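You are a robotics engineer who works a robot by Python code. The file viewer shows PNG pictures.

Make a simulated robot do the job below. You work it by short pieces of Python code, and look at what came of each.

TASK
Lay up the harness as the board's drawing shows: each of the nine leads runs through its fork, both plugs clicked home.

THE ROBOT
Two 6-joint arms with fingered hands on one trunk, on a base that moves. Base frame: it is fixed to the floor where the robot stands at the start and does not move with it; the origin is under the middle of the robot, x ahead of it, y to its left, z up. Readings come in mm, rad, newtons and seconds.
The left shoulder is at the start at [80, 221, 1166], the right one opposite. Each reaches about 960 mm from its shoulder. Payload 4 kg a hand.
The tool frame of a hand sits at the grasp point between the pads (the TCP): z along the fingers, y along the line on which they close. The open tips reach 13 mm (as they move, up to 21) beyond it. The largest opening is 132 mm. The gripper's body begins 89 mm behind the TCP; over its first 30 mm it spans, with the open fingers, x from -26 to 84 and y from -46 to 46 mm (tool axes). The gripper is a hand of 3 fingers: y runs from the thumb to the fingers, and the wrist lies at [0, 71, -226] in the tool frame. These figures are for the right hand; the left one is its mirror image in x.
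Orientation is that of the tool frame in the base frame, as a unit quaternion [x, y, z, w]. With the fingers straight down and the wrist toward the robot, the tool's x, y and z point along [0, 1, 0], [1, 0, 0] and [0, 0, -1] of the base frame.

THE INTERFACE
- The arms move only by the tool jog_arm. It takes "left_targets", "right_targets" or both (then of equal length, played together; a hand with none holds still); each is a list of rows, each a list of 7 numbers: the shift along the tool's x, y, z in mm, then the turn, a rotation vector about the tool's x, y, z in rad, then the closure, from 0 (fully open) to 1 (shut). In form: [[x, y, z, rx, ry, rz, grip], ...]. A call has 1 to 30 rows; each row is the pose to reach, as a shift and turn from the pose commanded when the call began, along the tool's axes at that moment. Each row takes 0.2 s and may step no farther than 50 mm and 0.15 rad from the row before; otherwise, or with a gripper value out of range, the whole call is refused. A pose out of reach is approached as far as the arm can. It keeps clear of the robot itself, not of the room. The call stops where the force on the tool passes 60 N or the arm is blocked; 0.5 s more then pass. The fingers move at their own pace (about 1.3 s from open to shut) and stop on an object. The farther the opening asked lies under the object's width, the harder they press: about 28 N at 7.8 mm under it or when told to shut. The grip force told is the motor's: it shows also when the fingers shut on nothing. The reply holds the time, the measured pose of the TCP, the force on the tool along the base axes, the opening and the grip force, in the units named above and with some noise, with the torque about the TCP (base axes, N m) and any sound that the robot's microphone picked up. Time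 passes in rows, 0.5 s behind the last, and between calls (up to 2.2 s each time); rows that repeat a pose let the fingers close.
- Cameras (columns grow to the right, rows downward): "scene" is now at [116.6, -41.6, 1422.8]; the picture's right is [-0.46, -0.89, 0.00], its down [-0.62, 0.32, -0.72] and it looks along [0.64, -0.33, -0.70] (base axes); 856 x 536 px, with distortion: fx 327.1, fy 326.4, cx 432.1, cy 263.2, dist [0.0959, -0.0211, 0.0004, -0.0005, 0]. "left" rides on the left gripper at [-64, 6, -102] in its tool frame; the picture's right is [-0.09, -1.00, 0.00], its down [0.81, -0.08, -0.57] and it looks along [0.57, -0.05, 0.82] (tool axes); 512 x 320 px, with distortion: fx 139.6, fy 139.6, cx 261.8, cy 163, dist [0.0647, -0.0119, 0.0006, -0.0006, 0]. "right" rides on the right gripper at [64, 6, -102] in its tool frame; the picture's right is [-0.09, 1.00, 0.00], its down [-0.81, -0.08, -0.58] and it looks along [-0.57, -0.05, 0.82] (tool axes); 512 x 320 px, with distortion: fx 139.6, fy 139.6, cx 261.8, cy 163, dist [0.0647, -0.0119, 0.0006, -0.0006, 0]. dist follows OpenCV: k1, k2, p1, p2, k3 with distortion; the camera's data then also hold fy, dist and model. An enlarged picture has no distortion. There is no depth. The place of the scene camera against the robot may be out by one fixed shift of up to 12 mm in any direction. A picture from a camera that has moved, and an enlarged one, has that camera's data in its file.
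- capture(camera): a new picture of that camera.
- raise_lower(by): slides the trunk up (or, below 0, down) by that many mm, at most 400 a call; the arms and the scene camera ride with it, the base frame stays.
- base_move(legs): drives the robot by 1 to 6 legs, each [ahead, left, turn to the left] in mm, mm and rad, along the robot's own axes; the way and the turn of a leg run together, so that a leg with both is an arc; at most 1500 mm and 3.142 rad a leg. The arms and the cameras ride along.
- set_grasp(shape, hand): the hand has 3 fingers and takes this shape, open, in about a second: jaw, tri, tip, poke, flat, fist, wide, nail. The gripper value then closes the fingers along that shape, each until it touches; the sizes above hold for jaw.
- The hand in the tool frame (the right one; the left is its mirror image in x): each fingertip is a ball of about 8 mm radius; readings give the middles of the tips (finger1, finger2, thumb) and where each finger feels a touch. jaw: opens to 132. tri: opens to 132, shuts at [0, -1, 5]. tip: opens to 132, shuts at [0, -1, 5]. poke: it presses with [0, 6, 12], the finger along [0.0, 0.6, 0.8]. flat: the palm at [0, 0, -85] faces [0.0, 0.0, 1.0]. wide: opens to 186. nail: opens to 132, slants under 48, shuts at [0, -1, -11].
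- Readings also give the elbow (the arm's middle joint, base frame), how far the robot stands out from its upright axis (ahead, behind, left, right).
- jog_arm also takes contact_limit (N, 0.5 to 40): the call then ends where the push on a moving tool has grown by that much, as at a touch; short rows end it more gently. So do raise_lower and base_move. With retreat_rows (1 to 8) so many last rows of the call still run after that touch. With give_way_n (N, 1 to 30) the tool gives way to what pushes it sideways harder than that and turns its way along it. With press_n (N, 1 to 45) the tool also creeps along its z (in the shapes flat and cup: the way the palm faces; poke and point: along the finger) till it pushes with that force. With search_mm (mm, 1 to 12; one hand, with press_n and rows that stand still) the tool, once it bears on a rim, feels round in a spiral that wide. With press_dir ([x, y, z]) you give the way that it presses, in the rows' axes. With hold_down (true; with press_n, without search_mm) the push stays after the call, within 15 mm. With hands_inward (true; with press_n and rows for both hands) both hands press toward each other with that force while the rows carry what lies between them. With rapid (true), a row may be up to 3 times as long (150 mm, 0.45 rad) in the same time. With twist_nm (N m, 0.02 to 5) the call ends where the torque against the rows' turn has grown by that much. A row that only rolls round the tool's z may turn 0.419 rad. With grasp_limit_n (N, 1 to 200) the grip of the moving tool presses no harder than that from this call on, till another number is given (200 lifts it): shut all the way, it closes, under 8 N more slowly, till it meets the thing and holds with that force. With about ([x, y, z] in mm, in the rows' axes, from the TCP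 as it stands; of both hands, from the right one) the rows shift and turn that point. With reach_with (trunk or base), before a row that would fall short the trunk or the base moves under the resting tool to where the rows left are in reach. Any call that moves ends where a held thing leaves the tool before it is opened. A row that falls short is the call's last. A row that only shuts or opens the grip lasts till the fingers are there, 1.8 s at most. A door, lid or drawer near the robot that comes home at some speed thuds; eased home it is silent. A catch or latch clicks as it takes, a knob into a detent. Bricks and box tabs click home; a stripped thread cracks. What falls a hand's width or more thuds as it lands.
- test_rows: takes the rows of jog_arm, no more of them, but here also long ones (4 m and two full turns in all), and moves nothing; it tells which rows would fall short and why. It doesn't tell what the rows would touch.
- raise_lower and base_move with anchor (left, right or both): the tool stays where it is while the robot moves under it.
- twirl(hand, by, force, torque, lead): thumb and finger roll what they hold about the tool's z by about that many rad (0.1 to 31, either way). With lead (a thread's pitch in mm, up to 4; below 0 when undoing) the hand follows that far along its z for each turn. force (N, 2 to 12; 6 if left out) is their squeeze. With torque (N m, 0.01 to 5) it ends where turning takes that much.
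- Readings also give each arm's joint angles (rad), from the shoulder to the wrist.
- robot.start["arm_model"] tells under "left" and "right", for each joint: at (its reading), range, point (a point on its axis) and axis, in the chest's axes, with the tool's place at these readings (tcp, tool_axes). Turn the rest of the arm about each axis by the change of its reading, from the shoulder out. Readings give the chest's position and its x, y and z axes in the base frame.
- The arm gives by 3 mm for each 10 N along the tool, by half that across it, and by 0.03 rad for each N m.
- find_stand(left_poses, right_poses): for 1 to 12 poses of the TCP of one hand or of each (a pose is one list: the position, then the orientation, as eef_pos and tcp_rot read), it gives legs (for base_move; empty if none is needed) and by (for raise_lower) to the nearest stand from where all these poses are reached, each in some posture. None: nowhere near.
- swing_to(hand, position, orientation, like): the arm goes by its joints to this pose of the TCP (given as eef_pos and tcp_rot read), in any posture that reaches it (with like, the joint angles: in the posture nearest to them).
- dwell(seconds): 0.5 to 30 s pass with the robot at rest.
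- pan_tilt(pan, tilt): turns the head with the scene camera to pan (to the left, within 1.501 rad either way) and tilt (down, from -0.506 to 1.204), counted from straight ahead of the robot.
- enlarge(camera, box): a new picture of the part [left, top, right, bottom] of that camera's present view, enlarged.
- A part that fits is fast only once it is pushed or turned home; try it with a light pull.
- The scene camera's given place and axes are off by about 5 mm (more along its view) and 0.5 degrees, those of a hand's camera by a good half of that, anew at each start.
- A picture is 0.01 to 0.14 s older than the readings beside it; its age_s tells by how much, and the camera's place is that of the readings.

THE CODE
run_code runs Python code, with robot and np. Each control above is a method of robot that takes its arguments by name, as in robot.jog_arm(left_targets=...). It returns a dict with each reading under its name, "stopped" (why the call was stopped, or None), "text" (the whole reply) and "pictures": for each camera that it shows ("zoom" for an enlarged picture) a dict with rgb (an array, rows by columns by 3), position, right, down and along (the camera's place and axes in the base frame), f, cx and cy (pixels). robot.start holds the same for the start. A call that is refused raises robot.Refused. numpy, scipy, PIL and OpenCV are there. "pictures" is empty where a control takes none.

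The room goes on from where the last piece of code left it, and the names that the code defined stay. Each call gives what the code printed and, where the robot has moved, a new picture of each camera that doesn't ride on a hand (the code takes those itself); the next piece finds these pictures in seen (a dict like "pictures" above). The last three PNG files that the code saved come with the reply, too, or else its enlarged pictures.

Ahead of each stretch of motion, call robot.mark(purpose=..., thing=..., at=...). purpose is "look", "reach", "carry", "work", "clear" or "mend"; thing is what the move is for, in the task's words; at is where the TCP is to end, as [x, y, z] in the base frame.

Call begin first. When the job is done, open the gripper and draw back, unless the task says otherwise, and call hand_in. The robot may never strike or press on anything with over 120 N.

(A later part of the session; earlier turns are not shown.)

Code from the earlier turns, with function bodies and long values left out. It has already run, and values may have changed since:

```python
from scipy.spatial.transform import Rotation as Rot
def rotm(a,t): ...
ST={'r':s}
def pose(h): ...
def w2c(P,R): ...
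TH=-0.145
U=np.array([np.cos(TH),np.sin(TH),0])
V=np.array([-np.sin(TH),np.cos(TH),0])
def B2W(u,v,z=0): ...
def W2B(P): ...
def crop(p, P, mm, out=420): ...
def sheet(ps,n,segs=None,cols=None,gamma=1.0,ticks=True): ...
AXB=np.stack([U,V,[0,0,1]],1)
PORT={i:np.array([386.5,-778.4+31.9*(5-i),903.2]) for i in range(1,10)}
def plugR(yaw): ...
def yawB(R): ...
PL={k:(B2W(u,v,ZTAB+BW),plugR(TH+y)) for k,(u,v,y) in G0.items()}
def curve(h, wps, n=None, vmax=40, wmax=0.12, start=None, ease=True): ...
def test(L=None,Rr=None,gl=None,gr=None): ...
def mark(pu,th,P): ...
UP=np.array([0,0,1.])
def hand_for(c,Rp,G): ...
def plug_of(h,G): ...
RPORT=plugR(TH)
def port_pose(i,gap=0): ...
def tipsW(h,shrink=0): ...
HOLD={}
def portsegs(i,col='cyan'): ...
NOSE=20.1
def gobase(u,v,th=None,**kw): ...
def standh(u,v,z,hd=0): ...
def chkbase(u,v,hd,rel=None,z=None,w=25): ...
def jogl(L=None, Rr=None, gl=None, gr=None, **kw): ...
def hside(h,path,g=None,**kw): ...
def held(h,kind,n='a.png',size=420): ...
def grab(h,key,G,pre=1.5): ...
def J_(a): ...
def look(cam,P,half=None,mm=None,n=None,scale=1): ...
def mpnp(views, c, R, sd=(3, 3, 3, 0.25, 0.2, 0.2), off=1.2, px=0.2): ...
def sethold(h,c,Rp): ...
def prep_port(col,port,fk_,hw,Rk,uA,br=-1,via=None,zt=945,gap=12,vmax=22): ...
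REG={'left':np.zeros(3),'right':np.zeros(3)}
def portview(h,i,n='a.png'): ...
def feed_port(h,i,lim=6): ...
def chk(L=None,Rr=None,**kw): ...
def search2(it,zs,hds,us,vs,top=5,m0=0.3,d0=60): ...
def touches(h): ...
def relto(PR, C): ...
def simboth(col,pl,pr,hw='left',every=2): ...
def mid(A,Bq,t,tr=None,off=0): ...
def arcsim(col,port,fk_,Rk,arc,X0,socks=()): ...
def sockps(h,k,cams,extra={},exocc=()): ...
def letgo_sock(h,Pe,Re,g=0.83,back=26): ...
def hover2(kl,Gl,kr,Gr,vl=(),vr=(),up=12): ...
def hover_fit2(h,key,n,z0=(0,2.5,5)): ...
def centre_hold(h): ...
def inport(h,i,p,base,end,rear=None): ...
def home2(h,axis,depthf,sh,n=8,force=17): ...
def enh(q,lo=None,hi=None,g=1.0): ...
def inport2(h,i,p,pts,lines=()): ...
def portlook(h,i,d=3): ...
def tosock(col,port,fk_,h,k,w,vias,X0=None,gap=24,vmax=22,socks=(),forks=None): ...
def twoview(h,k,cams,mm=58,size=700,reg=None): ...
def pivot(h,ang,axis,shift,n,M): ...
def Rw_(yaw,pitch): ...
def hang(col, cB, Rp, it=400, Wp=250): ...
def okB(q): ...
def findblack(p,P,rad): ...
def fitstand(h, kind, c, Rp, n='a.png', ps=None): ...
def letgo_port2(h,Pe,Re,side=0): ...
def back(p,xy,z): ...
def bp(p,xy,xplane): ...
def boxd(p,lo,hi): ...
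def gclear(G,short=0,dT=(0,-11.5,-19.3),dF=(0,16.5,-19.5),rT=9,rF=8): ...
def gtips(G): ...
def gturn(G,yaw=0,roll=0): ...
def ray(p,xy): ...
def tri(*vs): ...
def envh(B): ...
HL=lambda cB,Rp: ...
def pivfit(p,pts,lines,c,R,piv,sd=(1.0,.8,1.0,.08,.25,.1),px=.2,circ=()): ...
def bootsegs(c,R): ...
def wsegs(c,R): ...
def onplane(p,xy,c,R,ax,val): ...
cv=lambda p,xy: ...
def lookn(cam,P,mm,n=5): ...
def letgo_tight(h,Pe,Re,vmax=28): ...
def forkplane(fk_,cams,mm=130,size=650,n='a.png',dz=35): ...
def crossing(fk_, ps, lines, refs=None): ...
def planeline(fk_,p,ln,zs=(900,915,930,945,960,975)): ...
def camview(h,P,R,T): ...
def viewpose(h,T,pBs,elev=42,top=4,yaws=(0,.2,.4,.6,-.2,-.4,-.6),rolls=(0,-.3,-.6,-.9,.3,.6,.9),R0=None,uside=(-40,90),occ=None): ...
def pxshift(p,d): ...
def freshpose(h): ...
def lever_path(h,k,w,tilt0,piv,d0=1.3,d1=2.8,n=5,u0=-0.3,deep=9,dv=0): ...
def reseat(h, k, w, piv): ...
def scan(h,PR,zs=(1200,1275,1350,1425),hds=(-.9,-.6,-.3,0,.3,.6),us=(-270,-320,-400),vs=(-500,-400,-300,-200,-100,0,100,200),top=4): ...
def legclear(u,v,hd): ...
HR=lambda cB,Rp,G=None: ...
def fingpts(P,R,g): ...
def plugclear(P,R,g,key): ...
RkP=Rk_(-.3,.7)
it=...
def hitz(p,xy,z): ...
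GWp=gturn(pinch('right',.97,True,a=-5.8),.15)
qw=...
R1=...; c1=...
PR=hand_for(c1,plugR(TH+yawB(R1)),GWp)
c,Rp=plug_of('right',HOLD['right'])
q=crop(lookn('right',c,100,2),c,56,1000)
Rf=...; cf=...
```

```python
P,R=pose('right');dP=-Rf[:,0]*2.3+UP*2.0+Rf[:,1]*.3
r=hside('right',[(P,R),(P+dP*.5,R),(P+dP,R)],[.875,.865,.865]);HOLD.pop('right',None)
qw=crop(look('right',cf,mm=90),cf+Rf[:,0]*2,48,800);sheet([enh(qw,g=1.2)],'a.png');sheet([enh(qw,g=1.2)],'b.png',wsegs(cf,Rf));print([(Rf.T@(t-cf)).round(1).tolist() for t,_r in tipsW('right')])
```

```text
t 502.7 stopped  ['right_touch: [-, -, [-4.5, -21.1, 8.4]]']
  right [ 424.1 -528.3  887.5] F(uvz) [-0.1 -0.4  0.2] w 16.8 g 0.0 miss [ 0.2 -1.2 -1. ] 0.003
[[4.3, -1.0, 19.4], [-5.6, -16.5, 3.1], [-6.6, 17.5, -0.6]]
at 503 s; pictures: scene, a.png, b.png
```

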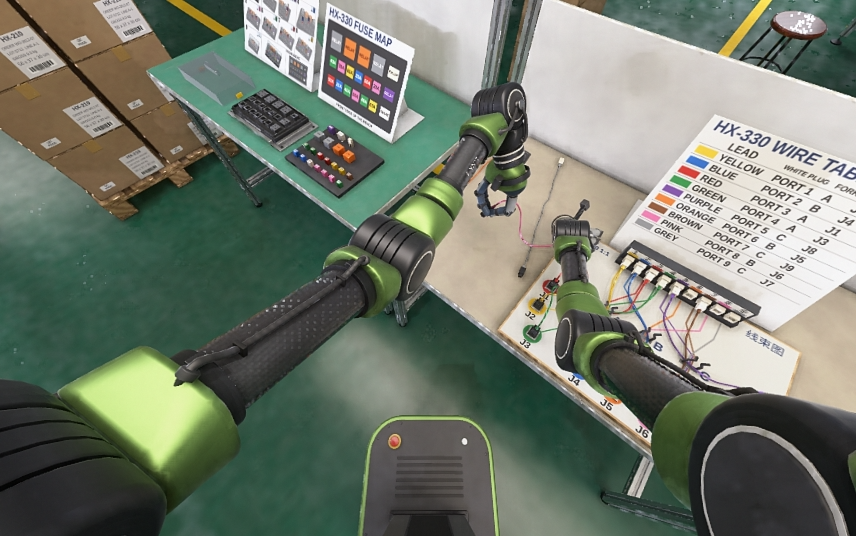

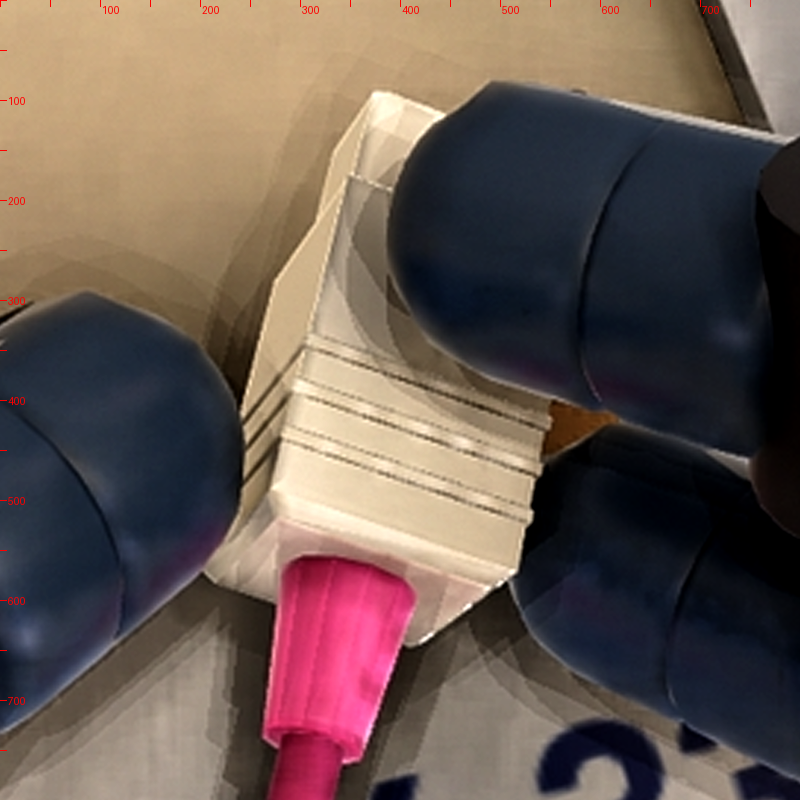

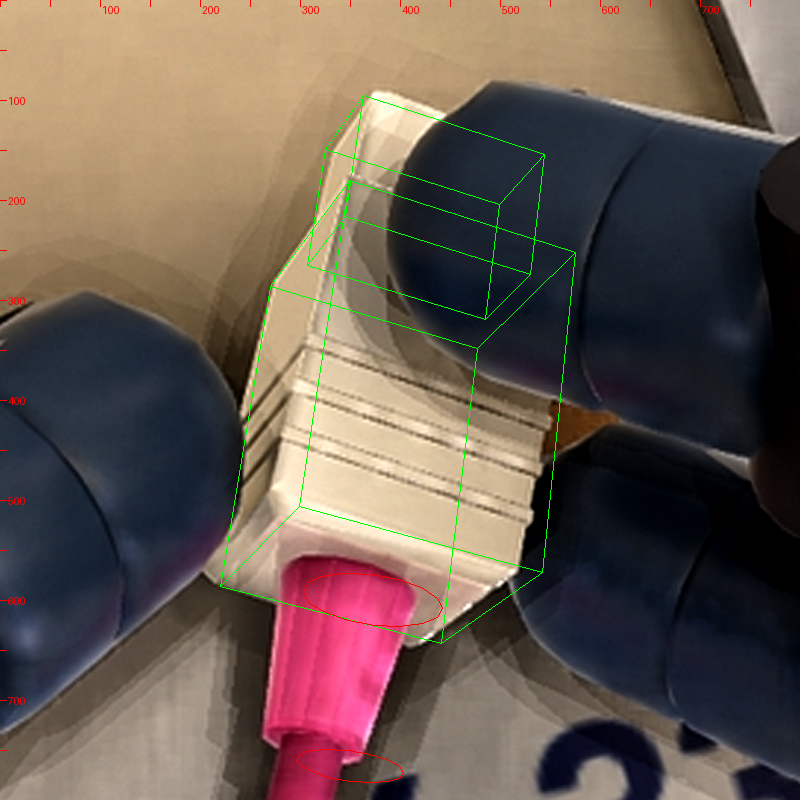

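```python
c1,R1=mpnp([(qw,[((19.6,6.33,3.4),(372,91)),((11,7.25,7.25),(348,176)),((11,7.25,-7.25),(275,281)),((-9.7,7.25,7.25),(273,493)),((-9.7,-7.25,7.25),(518,568)),((-9.7,7.25,-7.25),(203,568)),((-20.5,-.1,0),(313,749)),((-11,-3.45,2.4),(415,592))],[])],cf,Rf,sd=(3,3,1,.05,.05,.2))
print(W2B(c1),yawB(R1));P,R=pose('right');CL=np.array([(0.2,-9.9,2.7),(-12,13.6,5.0),(12,0,1)])
t=(P+CL@R.T-c1)@R1;print(t.round(1))
dP=R1@np.array([-7.8-t[0,0],-(t[0,1]+t[1,1])/2+0.3,3.6-t[0,2]]);print((R1.T@dP).round(1))
r=hside('right',[(P+dP,R)]*4,[.865,.92,1,1],grasp_limit_n=22);sethold('right',c1,R1);touches('right')
c,Rp=plug_of('right',HOLD['right']);q=crop(lookn('right',c,100,2),c,56,1000);sheet([enh(q,g=.9)],'a.png');sheet([enh(q,g=.9)],'b.png',wsegs(c,Rp));print(ST['r']['right_fingertips'])
```

```text
pnp d [ 0.4  0.6 -0.5] [-0.025, -0.01, -0.072] off [] sd [0.32 0.19 0.61 0.01 0.01 0.01] res [-0.1  0.   0.1 -0.2  0.  -0.1 -0.  -0.2 -0.2  0.2 -0.   0.2  0.1 -0.2  0.1  0.3]
[ 428.34 -534.85  879.61] -0.5347610071474524
[[ -7.3  12.3   2.6]
 [ -5.5 -14.2   1.4]
 [ -0.5   8.9  16.1]]
[-0.5  1.3  1. ]
t 503.9 stopped  ['right_mean force: [0.04, -0.16, 0.12]', 'right_touch: [-, [-9.2, 11.0, 4.0], [-2.4, -2.8, 2.0]]']
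  right [ 424.3 -526.1  889.7] F(uvz) [ 0.1 -0.1  0.2] w 9.6 g 22.1 miss [-0.   0.8  1.2] 0.0
tips [[-1.8, 10.6, 19.0], [-6.5, -14.3, 3.8], [-9.1, 12.5, 6.4]]
right contacts on plug [[-6.6, -8.7, 5.2], [-8.4, 6.7, 6.0]]
[[12.2, 0.4, 0.4], [-12.8, 15.5, 4.9], [0.2, -8.0, 1.1]]
at 504 s; pictures: scene, a.png, b.png
```

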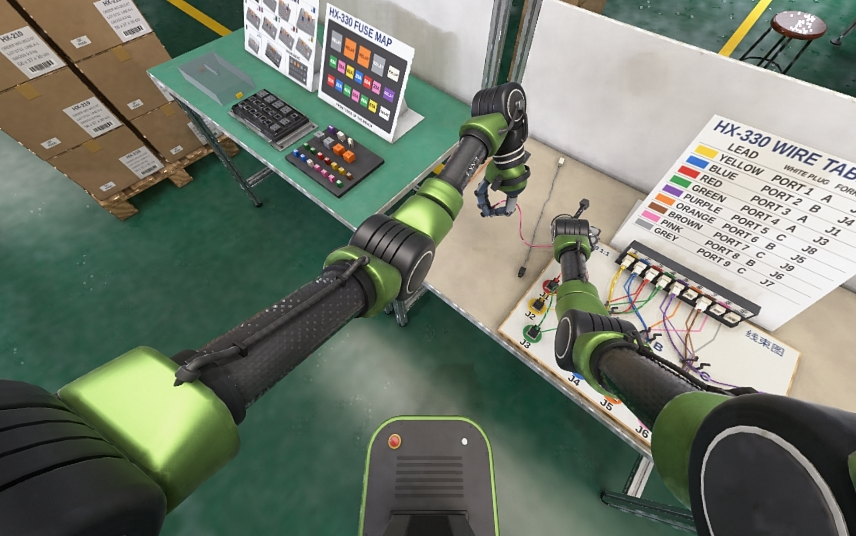

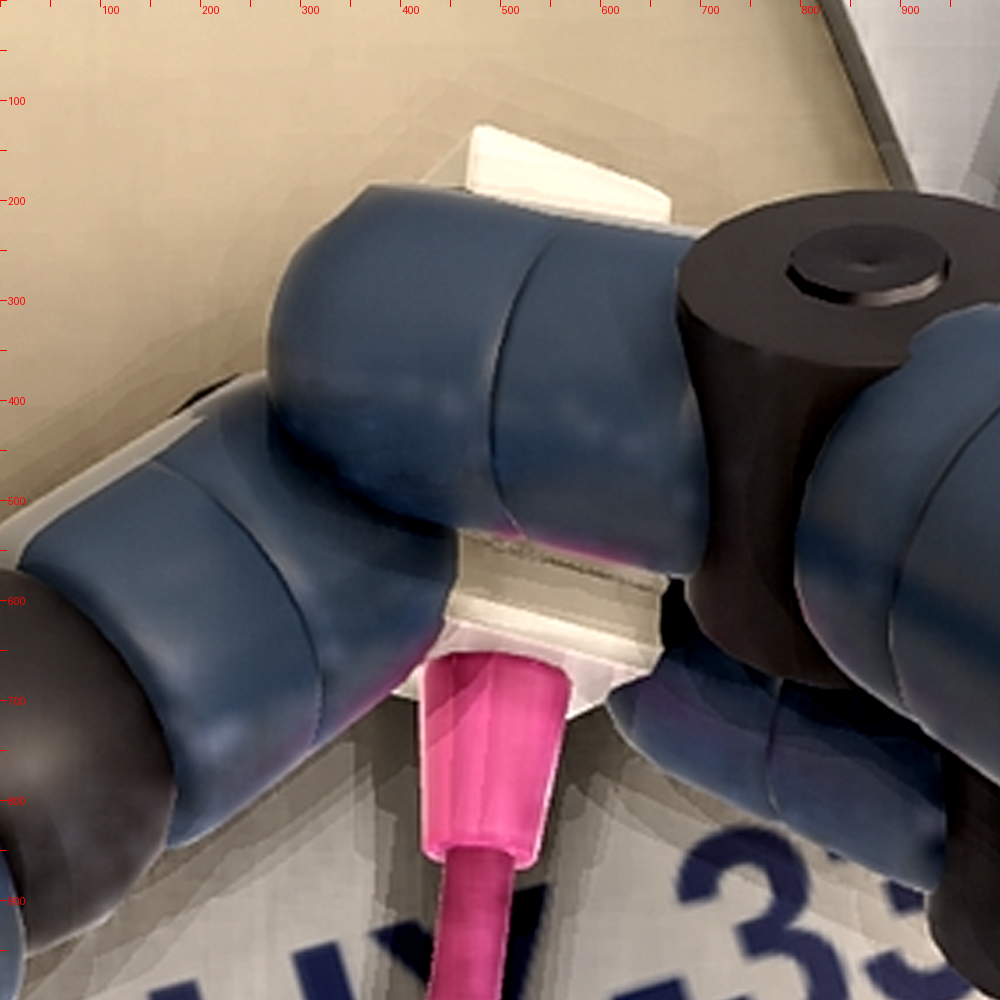

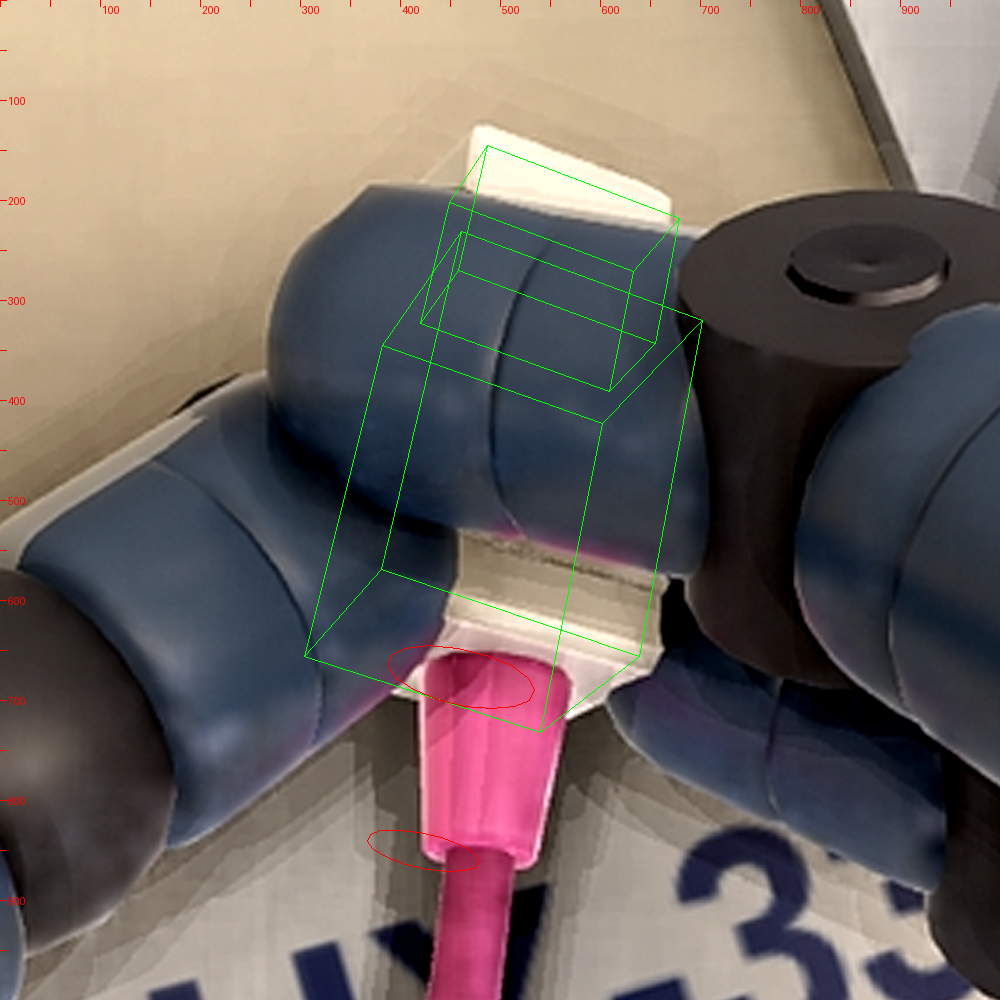

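```python
cf,Rf=pivfit(q,[((19.6,6.35,3.4),(472,126)),((19.6,-6.35,3.4),(671,198)),((-9.7,-7.25,7.25),(661,648)),((-20.5,-.1,0),(480,856)),((-11,-3.45,2.4),(570,683))],[((20,5,3.4),(20,-5,3.4),[(490,125),(655,186)]),((-11,6.15,7.14),(-11,-6.25,7.58),[(447,622),(635,669)])],c,Rp,(-8,0,5),sd=(2,2,1,.15,.25,.2),px=.15)
sheet([enh(q,g=.9)],'a.png',wsegs(cf,Rf));print(W2B(cf),yawB(Rf),(AXB.T@Rf).round(2));sethold('right',cf,Rf);touches('right')
```

```text
pivot shift [ 0.1 -1.7  0.5] turn [0.08, -0.033, 0.108] sd [0.33 0.28 0.71 0.03 0.01 0.01] res [-0.   0.2 -0.  -0.2  0.8  0.4 -0.3 -0.2 -0.1  0.1 -0.2  0.1  0.   0.2]
[ 428.27 -535.33  880.38] -0.42768787992628843 [[ 0.91  0.41 -0.04]
 [-0.41  0.91 -0.06]
 [ 0.01  0.07  1.  ]]
tips [[-0.1, 12.6, 17.3], [-8.0, -12.8, 4.3], [-7.7, 14.3, 4.8]]
right contacts on plug [[-7.4, -7.0, 5.3], [-7.5, 8.5, 4.9]]
at 504 s; pictures: a.png
```

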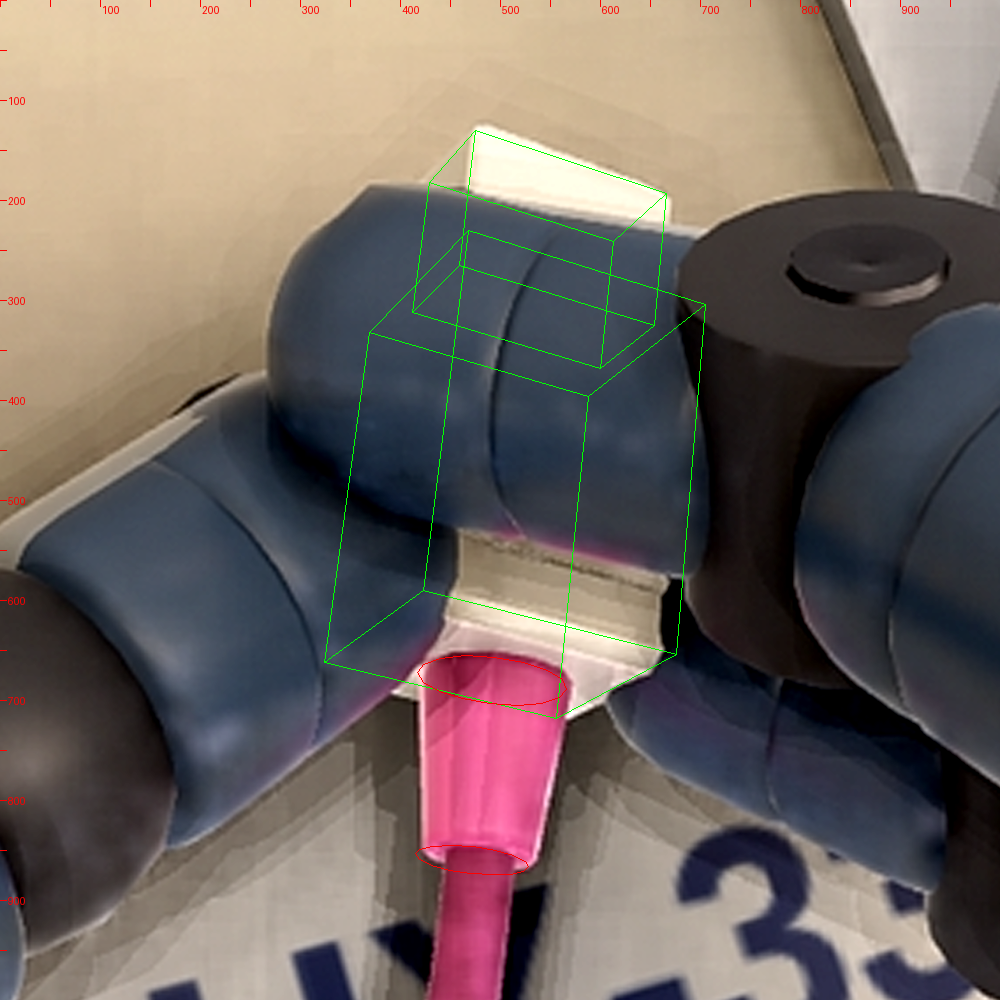

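```python
Aw=hand_for(*port_pose(8,0),HOLD['right']);Aw2=hand_for(*port_pose(8,25),HOLD['right']);it[1]=('right',Aw);it[2]=('right',Aw2)
it2=it+[('right',(Aw[0],rotm([0,0,1],.2)@Aw[1]))]
o=search2(it2,(1500,),(.75,.82,.89),(-490,-510,-530),(-920,-945,-970,-995),top=5)
SB=tuple(o[0][1:5]);CB=standh(*SB)
Wc=hand_for(B2W(325,-874,1085),RPORT,HOLD['right']);P,R=pose('right');E=relto(Wc,CB)
pr=curve('right',[(P+UP*35-U*4,R),mid((P,R),E,.6,.55,-U*15+UP*15),E],vmax=26);pl=[pose('left')]*len(pr);print(len(pr),W2B(E[0]).round())
ok=chk(None,pr) and test(None,pr,None,1);X=simboth('pink',pl,pr,'right',every=3)
rel={'left':w2c(*pose('left')),'right':w2c(*E)};ok=ok and chkbase(SB[0],SB[1],SB[3],rel);print(ok)
if ok:
    mark('carry','pink lead',B2W(325,-874,1085));hside('right',pr,1);touches('right');print(ST['r']['right_fingertips']);pw=held('right','w','a.png',600)
```

```text
(np.float64(0.8), -530, -970, 1500, 0.82, [0.24, 0.52, 0.57, 0.25, 0.3, 0.28, 0.25, 0.4, 0.35, 0.27, 0.54], 250)
(np.float64(0.77), -510, -995, 1500, 0.89, [0.23, 0.56, 0.59, 0.24, 0.27, 0.29, 0.28, 0.46, 0.41, 0.32, 0.68], 252)
(np.float64(0.74), -530, -945, 1500, 0.82, [0.22, 0.56, 0.6, 0.25, 0.31, 0.26, 0.23, 0.35, 0.3, 0.24, 0.57], 246)
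(np.float64(0.73), -510, -970, 1500, 0.89, [0.22, 0.59, 0.62, 0.23, 0.28, 0.28, 0.26, 0.41, 0.37, 0.3, 0.71], 250)
(np.float64(0.67), -510, -945, 1500, 0.89, [0.2, 0.62, 0.65, 0.23, 0.29, 0.27, 0.23, 0.37, 0.32, 0.25, 0.74], 245)
10 [ 441. -605. 1094.]
right 10 rows; joint margin 0.38@0 jump 0.13 clear tips 14@0 fingers 28 body 54 cam 113 arm 102 q_end [ 0.47  0.33  0.    1.63  0.27 -1.25  1.23]
arm-arm 110@2
right plug clearance min 17@0 end 189
test: every row is in reach
lead (row,tension,low z) [(0, -79, 868), (3, -103, 899), (6, -82, 950), (9, -42, 995)]
base way {'left': (148, 17, 0.12, [-9.0, -616.0, 1096.0]), 'right': (126, 4, 0.72, [318.0, -867.0, 1094.0])}
True
t 506.5 stopped  ['right_touch: [-, [-9.1, 12.5, 3.6], [-1.8, -3.4, 1.2]]']
  right [ 441.5 -604.2 1092.7] F(uvz) [ 0.2 -0.2  0.1] w 8.9 g 22.1 miss [ 0.1  0.7 -1.5] 0.001
right contacts on plug [[-7.5, -8.3, 6.3], [-7.9, 9.4, 5.5]]
[[12.2, -1.6, -0.2], [-12.8, 15.5, 4.9], [0.0, -8.5, 2.2]]
at 507 s; pictures: scene, a.png
```

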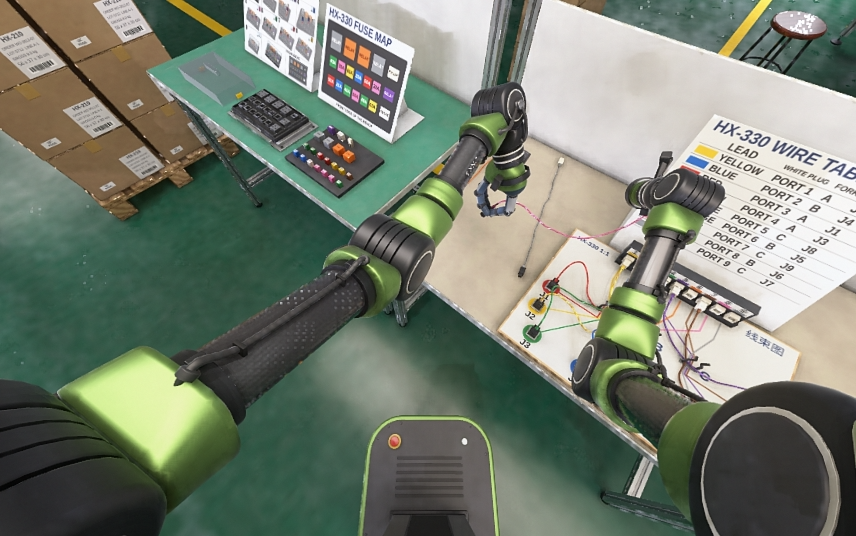

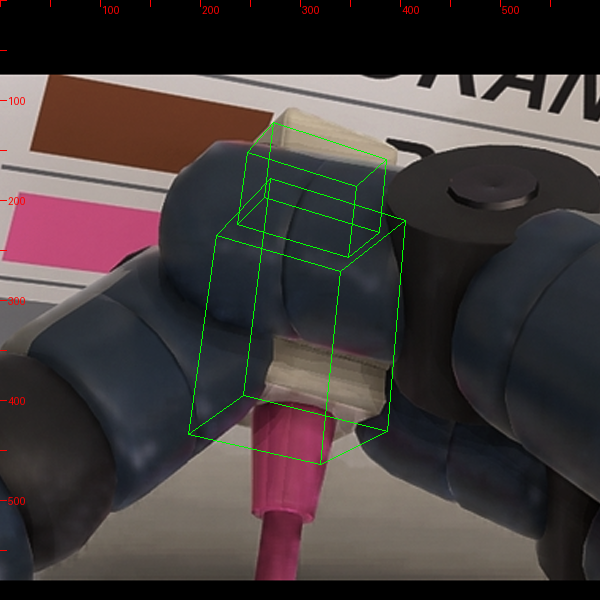

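```python
Kc=HL((-22,-592,1090),RkP);pl=curve('left',[relto(Kc,CB)],vmax=18);X=simboth('pink',pl,[pose('right')]*len(pl),'right',every=max(1,len(pl)-1))
if chk(pl,None):
    hside('left',pl,1);gobase(SB[0],SB[1],TH+SB[3])
```

```text
lead (row,tension,low z) [(0, -19, 1004), (1, 12, 1016)]
left 2 rows; joint margin 0.08@1 jump 0.05 clear tips 215@0 fingers 249 body 299 cam 310 arm 408 q_end [-0.5   0.89  0.    0.91 -2.56  1.92 -1.57]
arm-arm 220@0
left plug clearance min 205@0 end 207
t 507.5 stopped  ['left_touch: [[-9.5, 8.4, 3.8], -, [-2.0, -5.5, 3.2]]']
  left [ 133.3 -296.8 1101.3] F(uvz) [-0.1 -0.5 -0.4] w 7.0 g 22.2 miss [-0.8 -1.2 -0.4] 0.003
t 510.8 stopped  ['left_touch: [[-9.1, 8.7, 4.3], -, [-2.3, -5.4, 2.3]]', 'right_touch: [-, [-9.3, 9.6, 5.0], [-1.8, -4.4, 2.9]]']
  left [ -23.8 -600.4 1101.4] F(uvz) [-0.2  0.8 -0.5] w 7.0 g 22.1
  right [ 314.4 -874.8 1092.9] F(uvz) [-0.5  0.3  0.6] w 6.0 g 22.0
base [-533.57 -967.06] 0.805
at 511 s; pictures: scene
```

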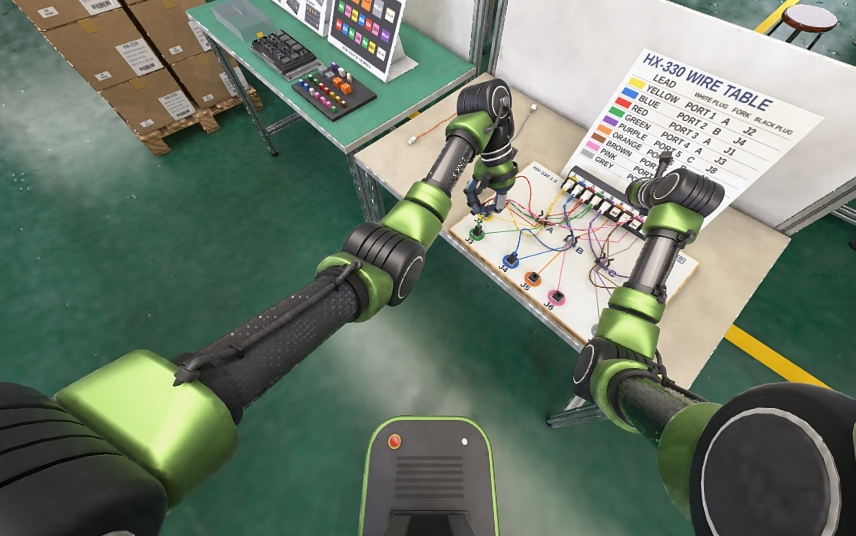

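```python
pl,pr=prep_port('pink',8,'B','right',RkP,10,zt=952)
ok=chk(pl,pr) and test(pl,pr,1,1);X=simboth('pink',pl,pr,'right',every=3)
if ok:
    mark('carry','pink white plug to port 8',pr[-1][0]);jogl(pl,pr,1,1);p=portview('right',8,'b.png')
    c,Rp=plug_of('right',HOLD['right']);q=crop(lookn('right',c,100,3),c,56,1000);sheet([enh(q,g=.9)],'a.png');touches('right');print(ST['r']['right_fingertips'])
```

```text
black at [  10. -591. 1071.] ((-0.0, 952.0, 44.0), 800) (np.float64(3.466376703214439), 0.0020330081035425792)
left 9 rows; joint margin 0.09@0 jump 0.03 clear tips 200@8 fingers 231 body 281 cam 247 arm 1234 q_end [-0.5   0.95  0.    0.72 -2.58  1.81 -1.63]
right 9 rows; joint margin 0.55@8 jump 0.10 clear tips 22@8 fingers 35 body 62 cam 122 arm 181 q_end [ 0.48  0.44  0.    0.92  0.44 -0.7   0.95]
arm-arm 225@2
left plug clearance min 195@8 end 195
right plug clearance min 27@8 end 27
test: every row is in reach
lead (row,tension,low z) [(0, 12, 1004), (3, 47, 966), (6, 228, 929)]
t 513.2 stopped  ['left_touch: [[-8.8, 9.2, 4.6], -, [-1.4, -5.7, 2.8]]', 'right_touch: [-, [-8.5, 10.9, 5.9], [-2.8, -3.0, 2.4]]']
  left [  -7.8 -597.4 1082.9] F(uvz) [ 0.4 -0.  -0.4] w 6.6 g 22.4 miss [-0.  -1.8  1.4] 0.006
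  right [ 347.7 -865.9  912.6] F(uvz) [-0.6  0.1 -0.4] w 6.0 g 22.1 miss [0.5 0.8 0.5] 0.005
register right [1.1 0.8 0.1] score 0.52 460
 with depth [0.9 0.8 0.2]
expected [[410.0, 294.0], [422.0, 685.0], [407.0, 812.0]]
right contacts on plug [[-5.5, -6.9, 4.6], [-7.5, 8.4, 4.3]]
[[12.1, -2.9, -1.0], [-11.7, 14.7, 5.6], [0.0, -9.1, 2.8]]
at 514 s; pictures: scene, b.png, a.png
```

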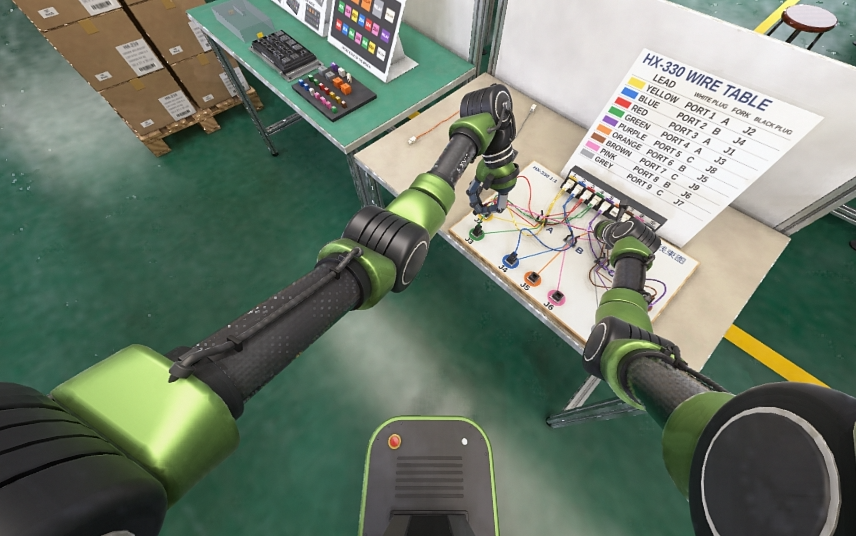

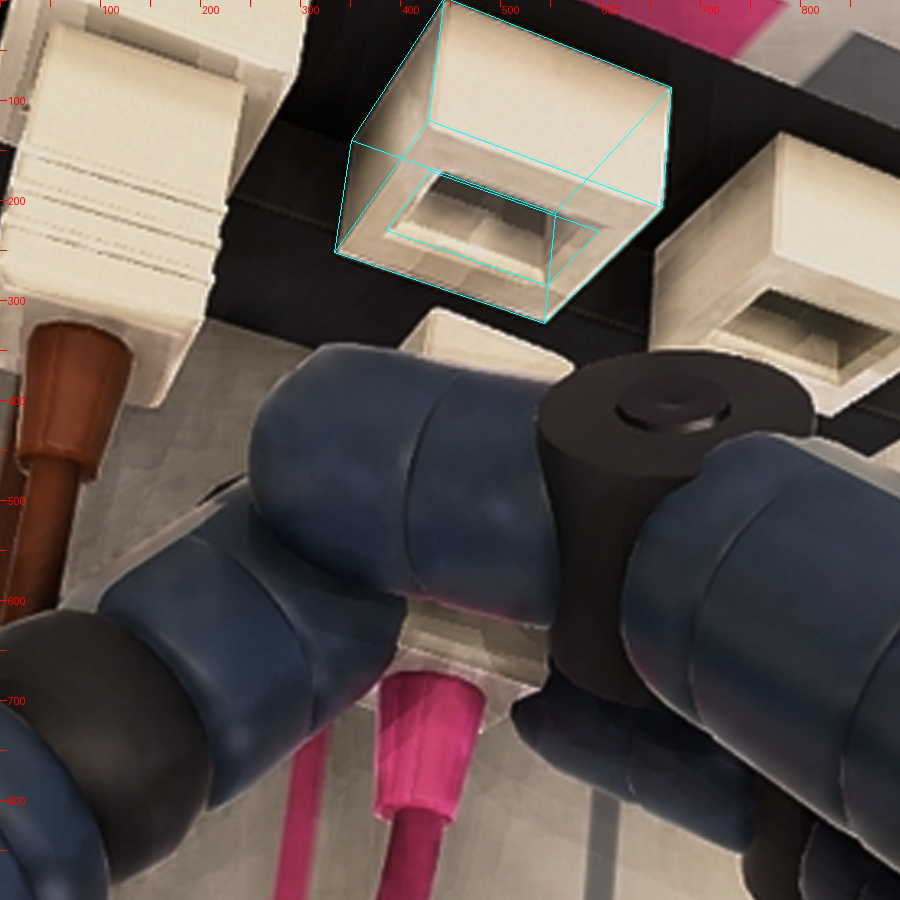

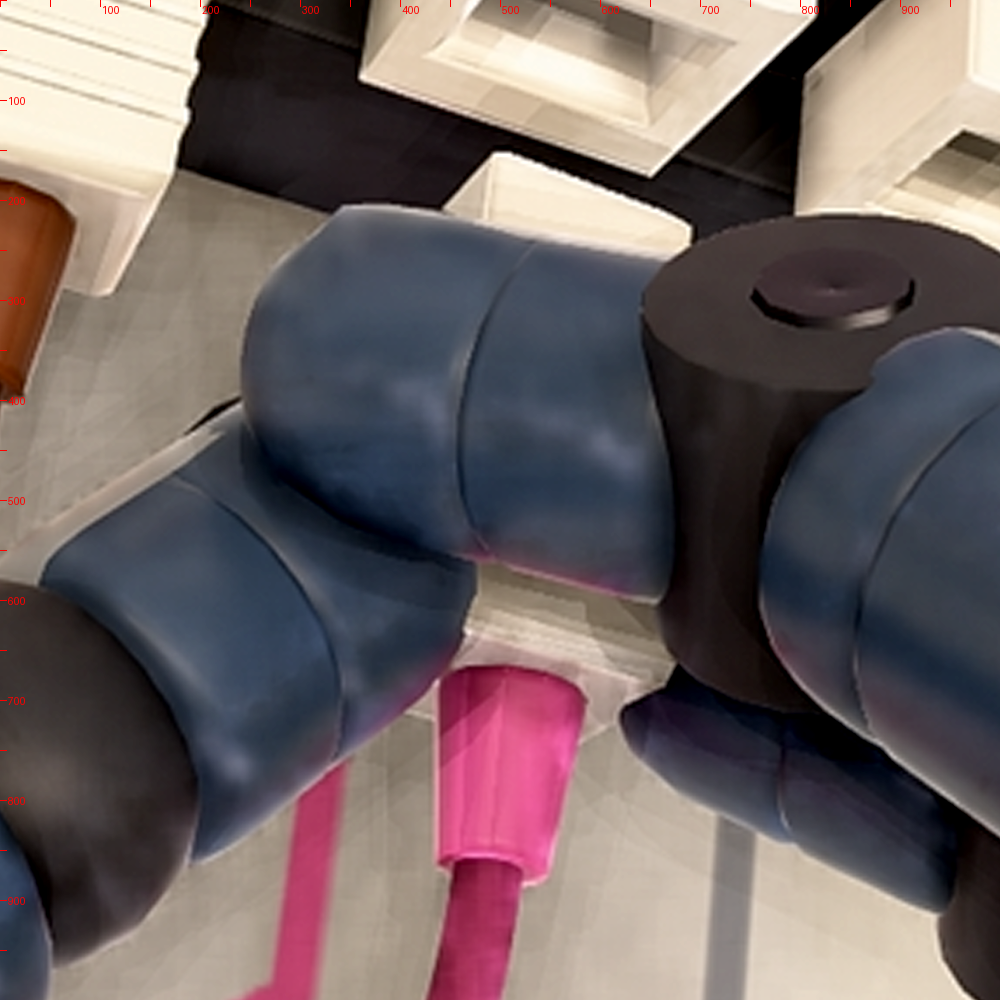

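```python
cf,Rf=pivfit(q,[((19.6,6.35,3.4),(495,154)),((19.6,-6.35,3.4),(692,227)),((-20.5,-.1,0),(494,872)),((-11,-3.45,2.4),(586,698))],[((20,5,3.4),(20,-5,3.4),[(510,152),(675,214)]),((-11,6.15,7.14),(-11,-6.25,7.58),[(465,636),(645,682)]),((19.6,6.3,3.4),(13,6.3,3.4),[(482,215)])],c,Rp,(-8,0,4.5),sd=(1,1,.8,.08,.2,.1),px=.13)
sheet([enh(q,g=.9)],'a.png',wsegs(cf,Rf));print('nose vs port',(AXB.T@(cf+Rf[:,0]*NOSE-B2W(*PORT[8])+REG['right'])).round(1),Rot.from_matrix(RPORT.T@Rf).as_rotvec().round(3));sethold('right',cf,Rf)
```

```text
pivot shift [-0.7 -1.7  0.9] turn [0.005, 0.027, -0.016] sd [0.25 0.29 0.61 0.02 0.01 0.01] res [-0.1  0.1 -0.1 -0.2 -0.1 -0.1  0.   0.3 -0.1  0.1  0.1  0.   0.3]
nose vs port [-11.3  -0.4   0.8] [ 0.01  0.03 -0.02]
tips [[-1.7, 17.5, 15.7], [-6.1, -10.0, 3.6], [-6.1, 16.7, 2.3]]
at 514 s; pictures: a.png
```

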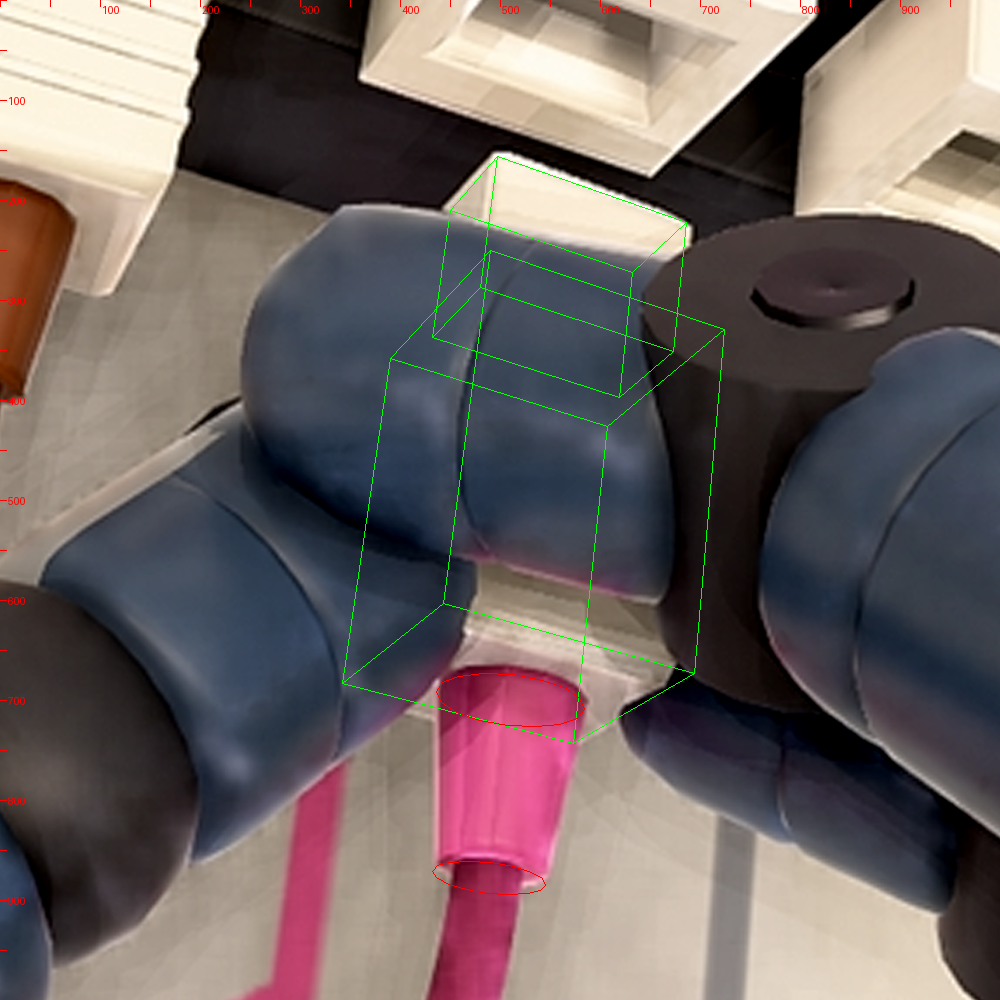

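```python
print(freshpose('right'));sethold('right',cf-UP*.3,Rf)
mark('work','pink white plug into port 8',hand_for(*port_pose(8),HOLD['right'])[0]);r=feed_port('right',8);print(ST['r']['right_ft_torque'],ST['r']['right_fingertips'])
RG_=REG['right'].copy();c,Rp=plug_of('right',HOLD['right']);q=crop(lookn('right',c,100,2),c,56,1000)
sheet([enh(q,g=.9)],'a.png',wsegs(c,Rp)+[(a_-RG_,b_-RG_,'cyan') for a_,b_,_c in portsegs(8)]);sheet([enh(q,g=.9)],'b.png')
```

```text
[-0.4 -1.3  0.5]
tips [[-2.2, 16.2, 16.5], [-6.5, -11.2, 4.3], [-6.6, 15.4, 3.1]]
t 519.6 stopped stopped in row 12 (right hand): the force on the tool changed by as much as ['right_touch: [-, [-9.1, 10.3, 4.8], [-1.2, -2.7, 2.1]]']
  right [ 362.2 -866.   912.9] F(uvz) [-2.2  1.4  1.6] w 6.7 g 22.1 miss [-7.   1.1  1.1] 0.003
depth 4.0
[0.03, 0.05, -0.03] [[12.1, -2.9, -1.0], [-11.3, 15.3, 5.7], [-0.4, -7.6, 1.0]]
at 520 s; pictures: scene, a.png, b.png
```

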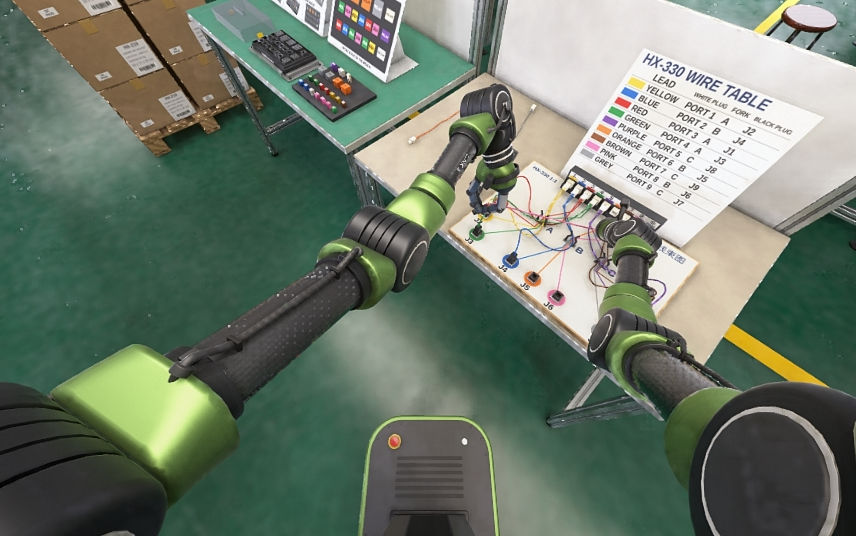

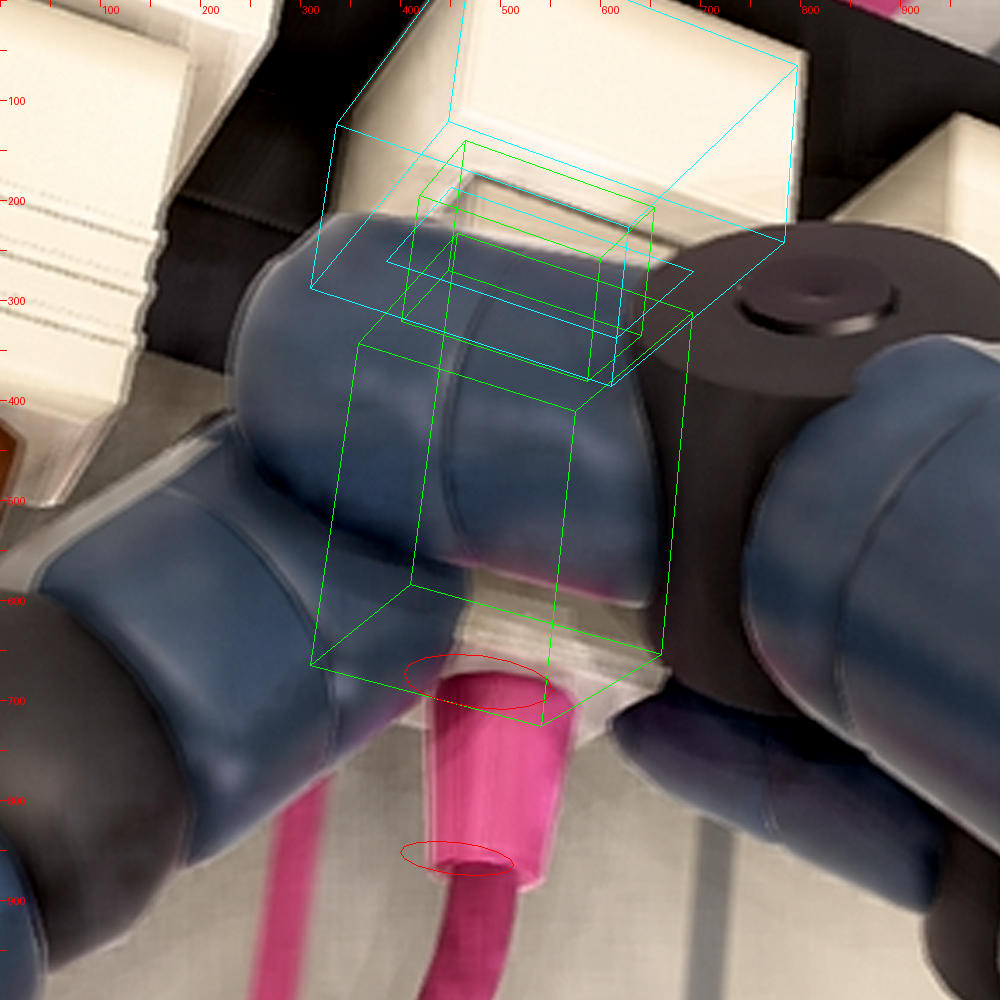

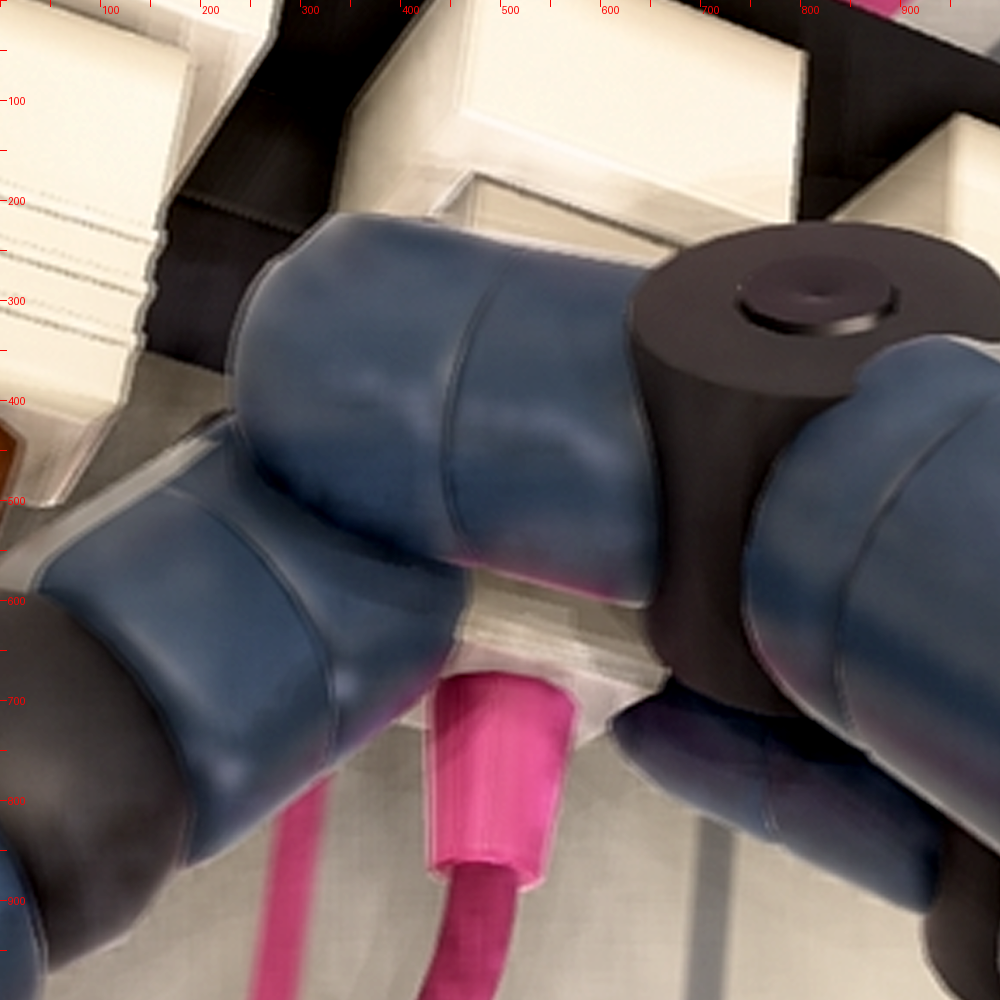

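```python
freshpose('right');c,Rp=plug_of('right',HOLD['right']);tT=tipsW('right')[2][0];M=tT-V*7.5;P,R=pose('right')
path=pivot('right',0.27,UP,V*0.5+U*0.5,6,M);path=[(P,R)]*2+path
print(chk(None,path),test(None,path,None,1))
r=hside('right',path,1,grasp_limit_n=6);print(ST['r']['right_fingertips'],ST['r']['right_ft_torque'])
q=crop(lookn('right',c,100,2),c,62,1000);sheet([enh(q,g=.9)],'b.png',wsegs(c,Rp)+[(a_-RG_,b_-RG_,'cyan') for a_,b_,_c in portsegs(8)]);sheet([enh(q,g=.9)],'a.png')
```

```text
right 8 rows; joint margin 0.50@0 jump 0.08 clear tips 22@0 fingers 34 body 59 cam 119 arm 179 q_end [ 0.58  0.5   0.    0.82  0.71 -0.84  0.45]
arm-arm 247@0
right plug clearance min -18@3 end -18
test: every row is in reach
True True
t 524.2 stopped  ['right_touch: [-, [-9.3, 10.9, 8.1], [-3.7, -4.0, 2.6]]']
  right [ 360.9 -866.4  910.6] F(uvz) [-5.  -1.4  1.9] w 4.7 g 6.3 miss [-0.4 -0.3 -1.3] 0.011
[[12.3, 5.2, 4.3], [-11.3, 15.3, 5.7], [-0.4, -9.5, 3.1]] [-0.04, -0.01, -0.15]
at 524 s; pictures: scene, b.png, a.png
```

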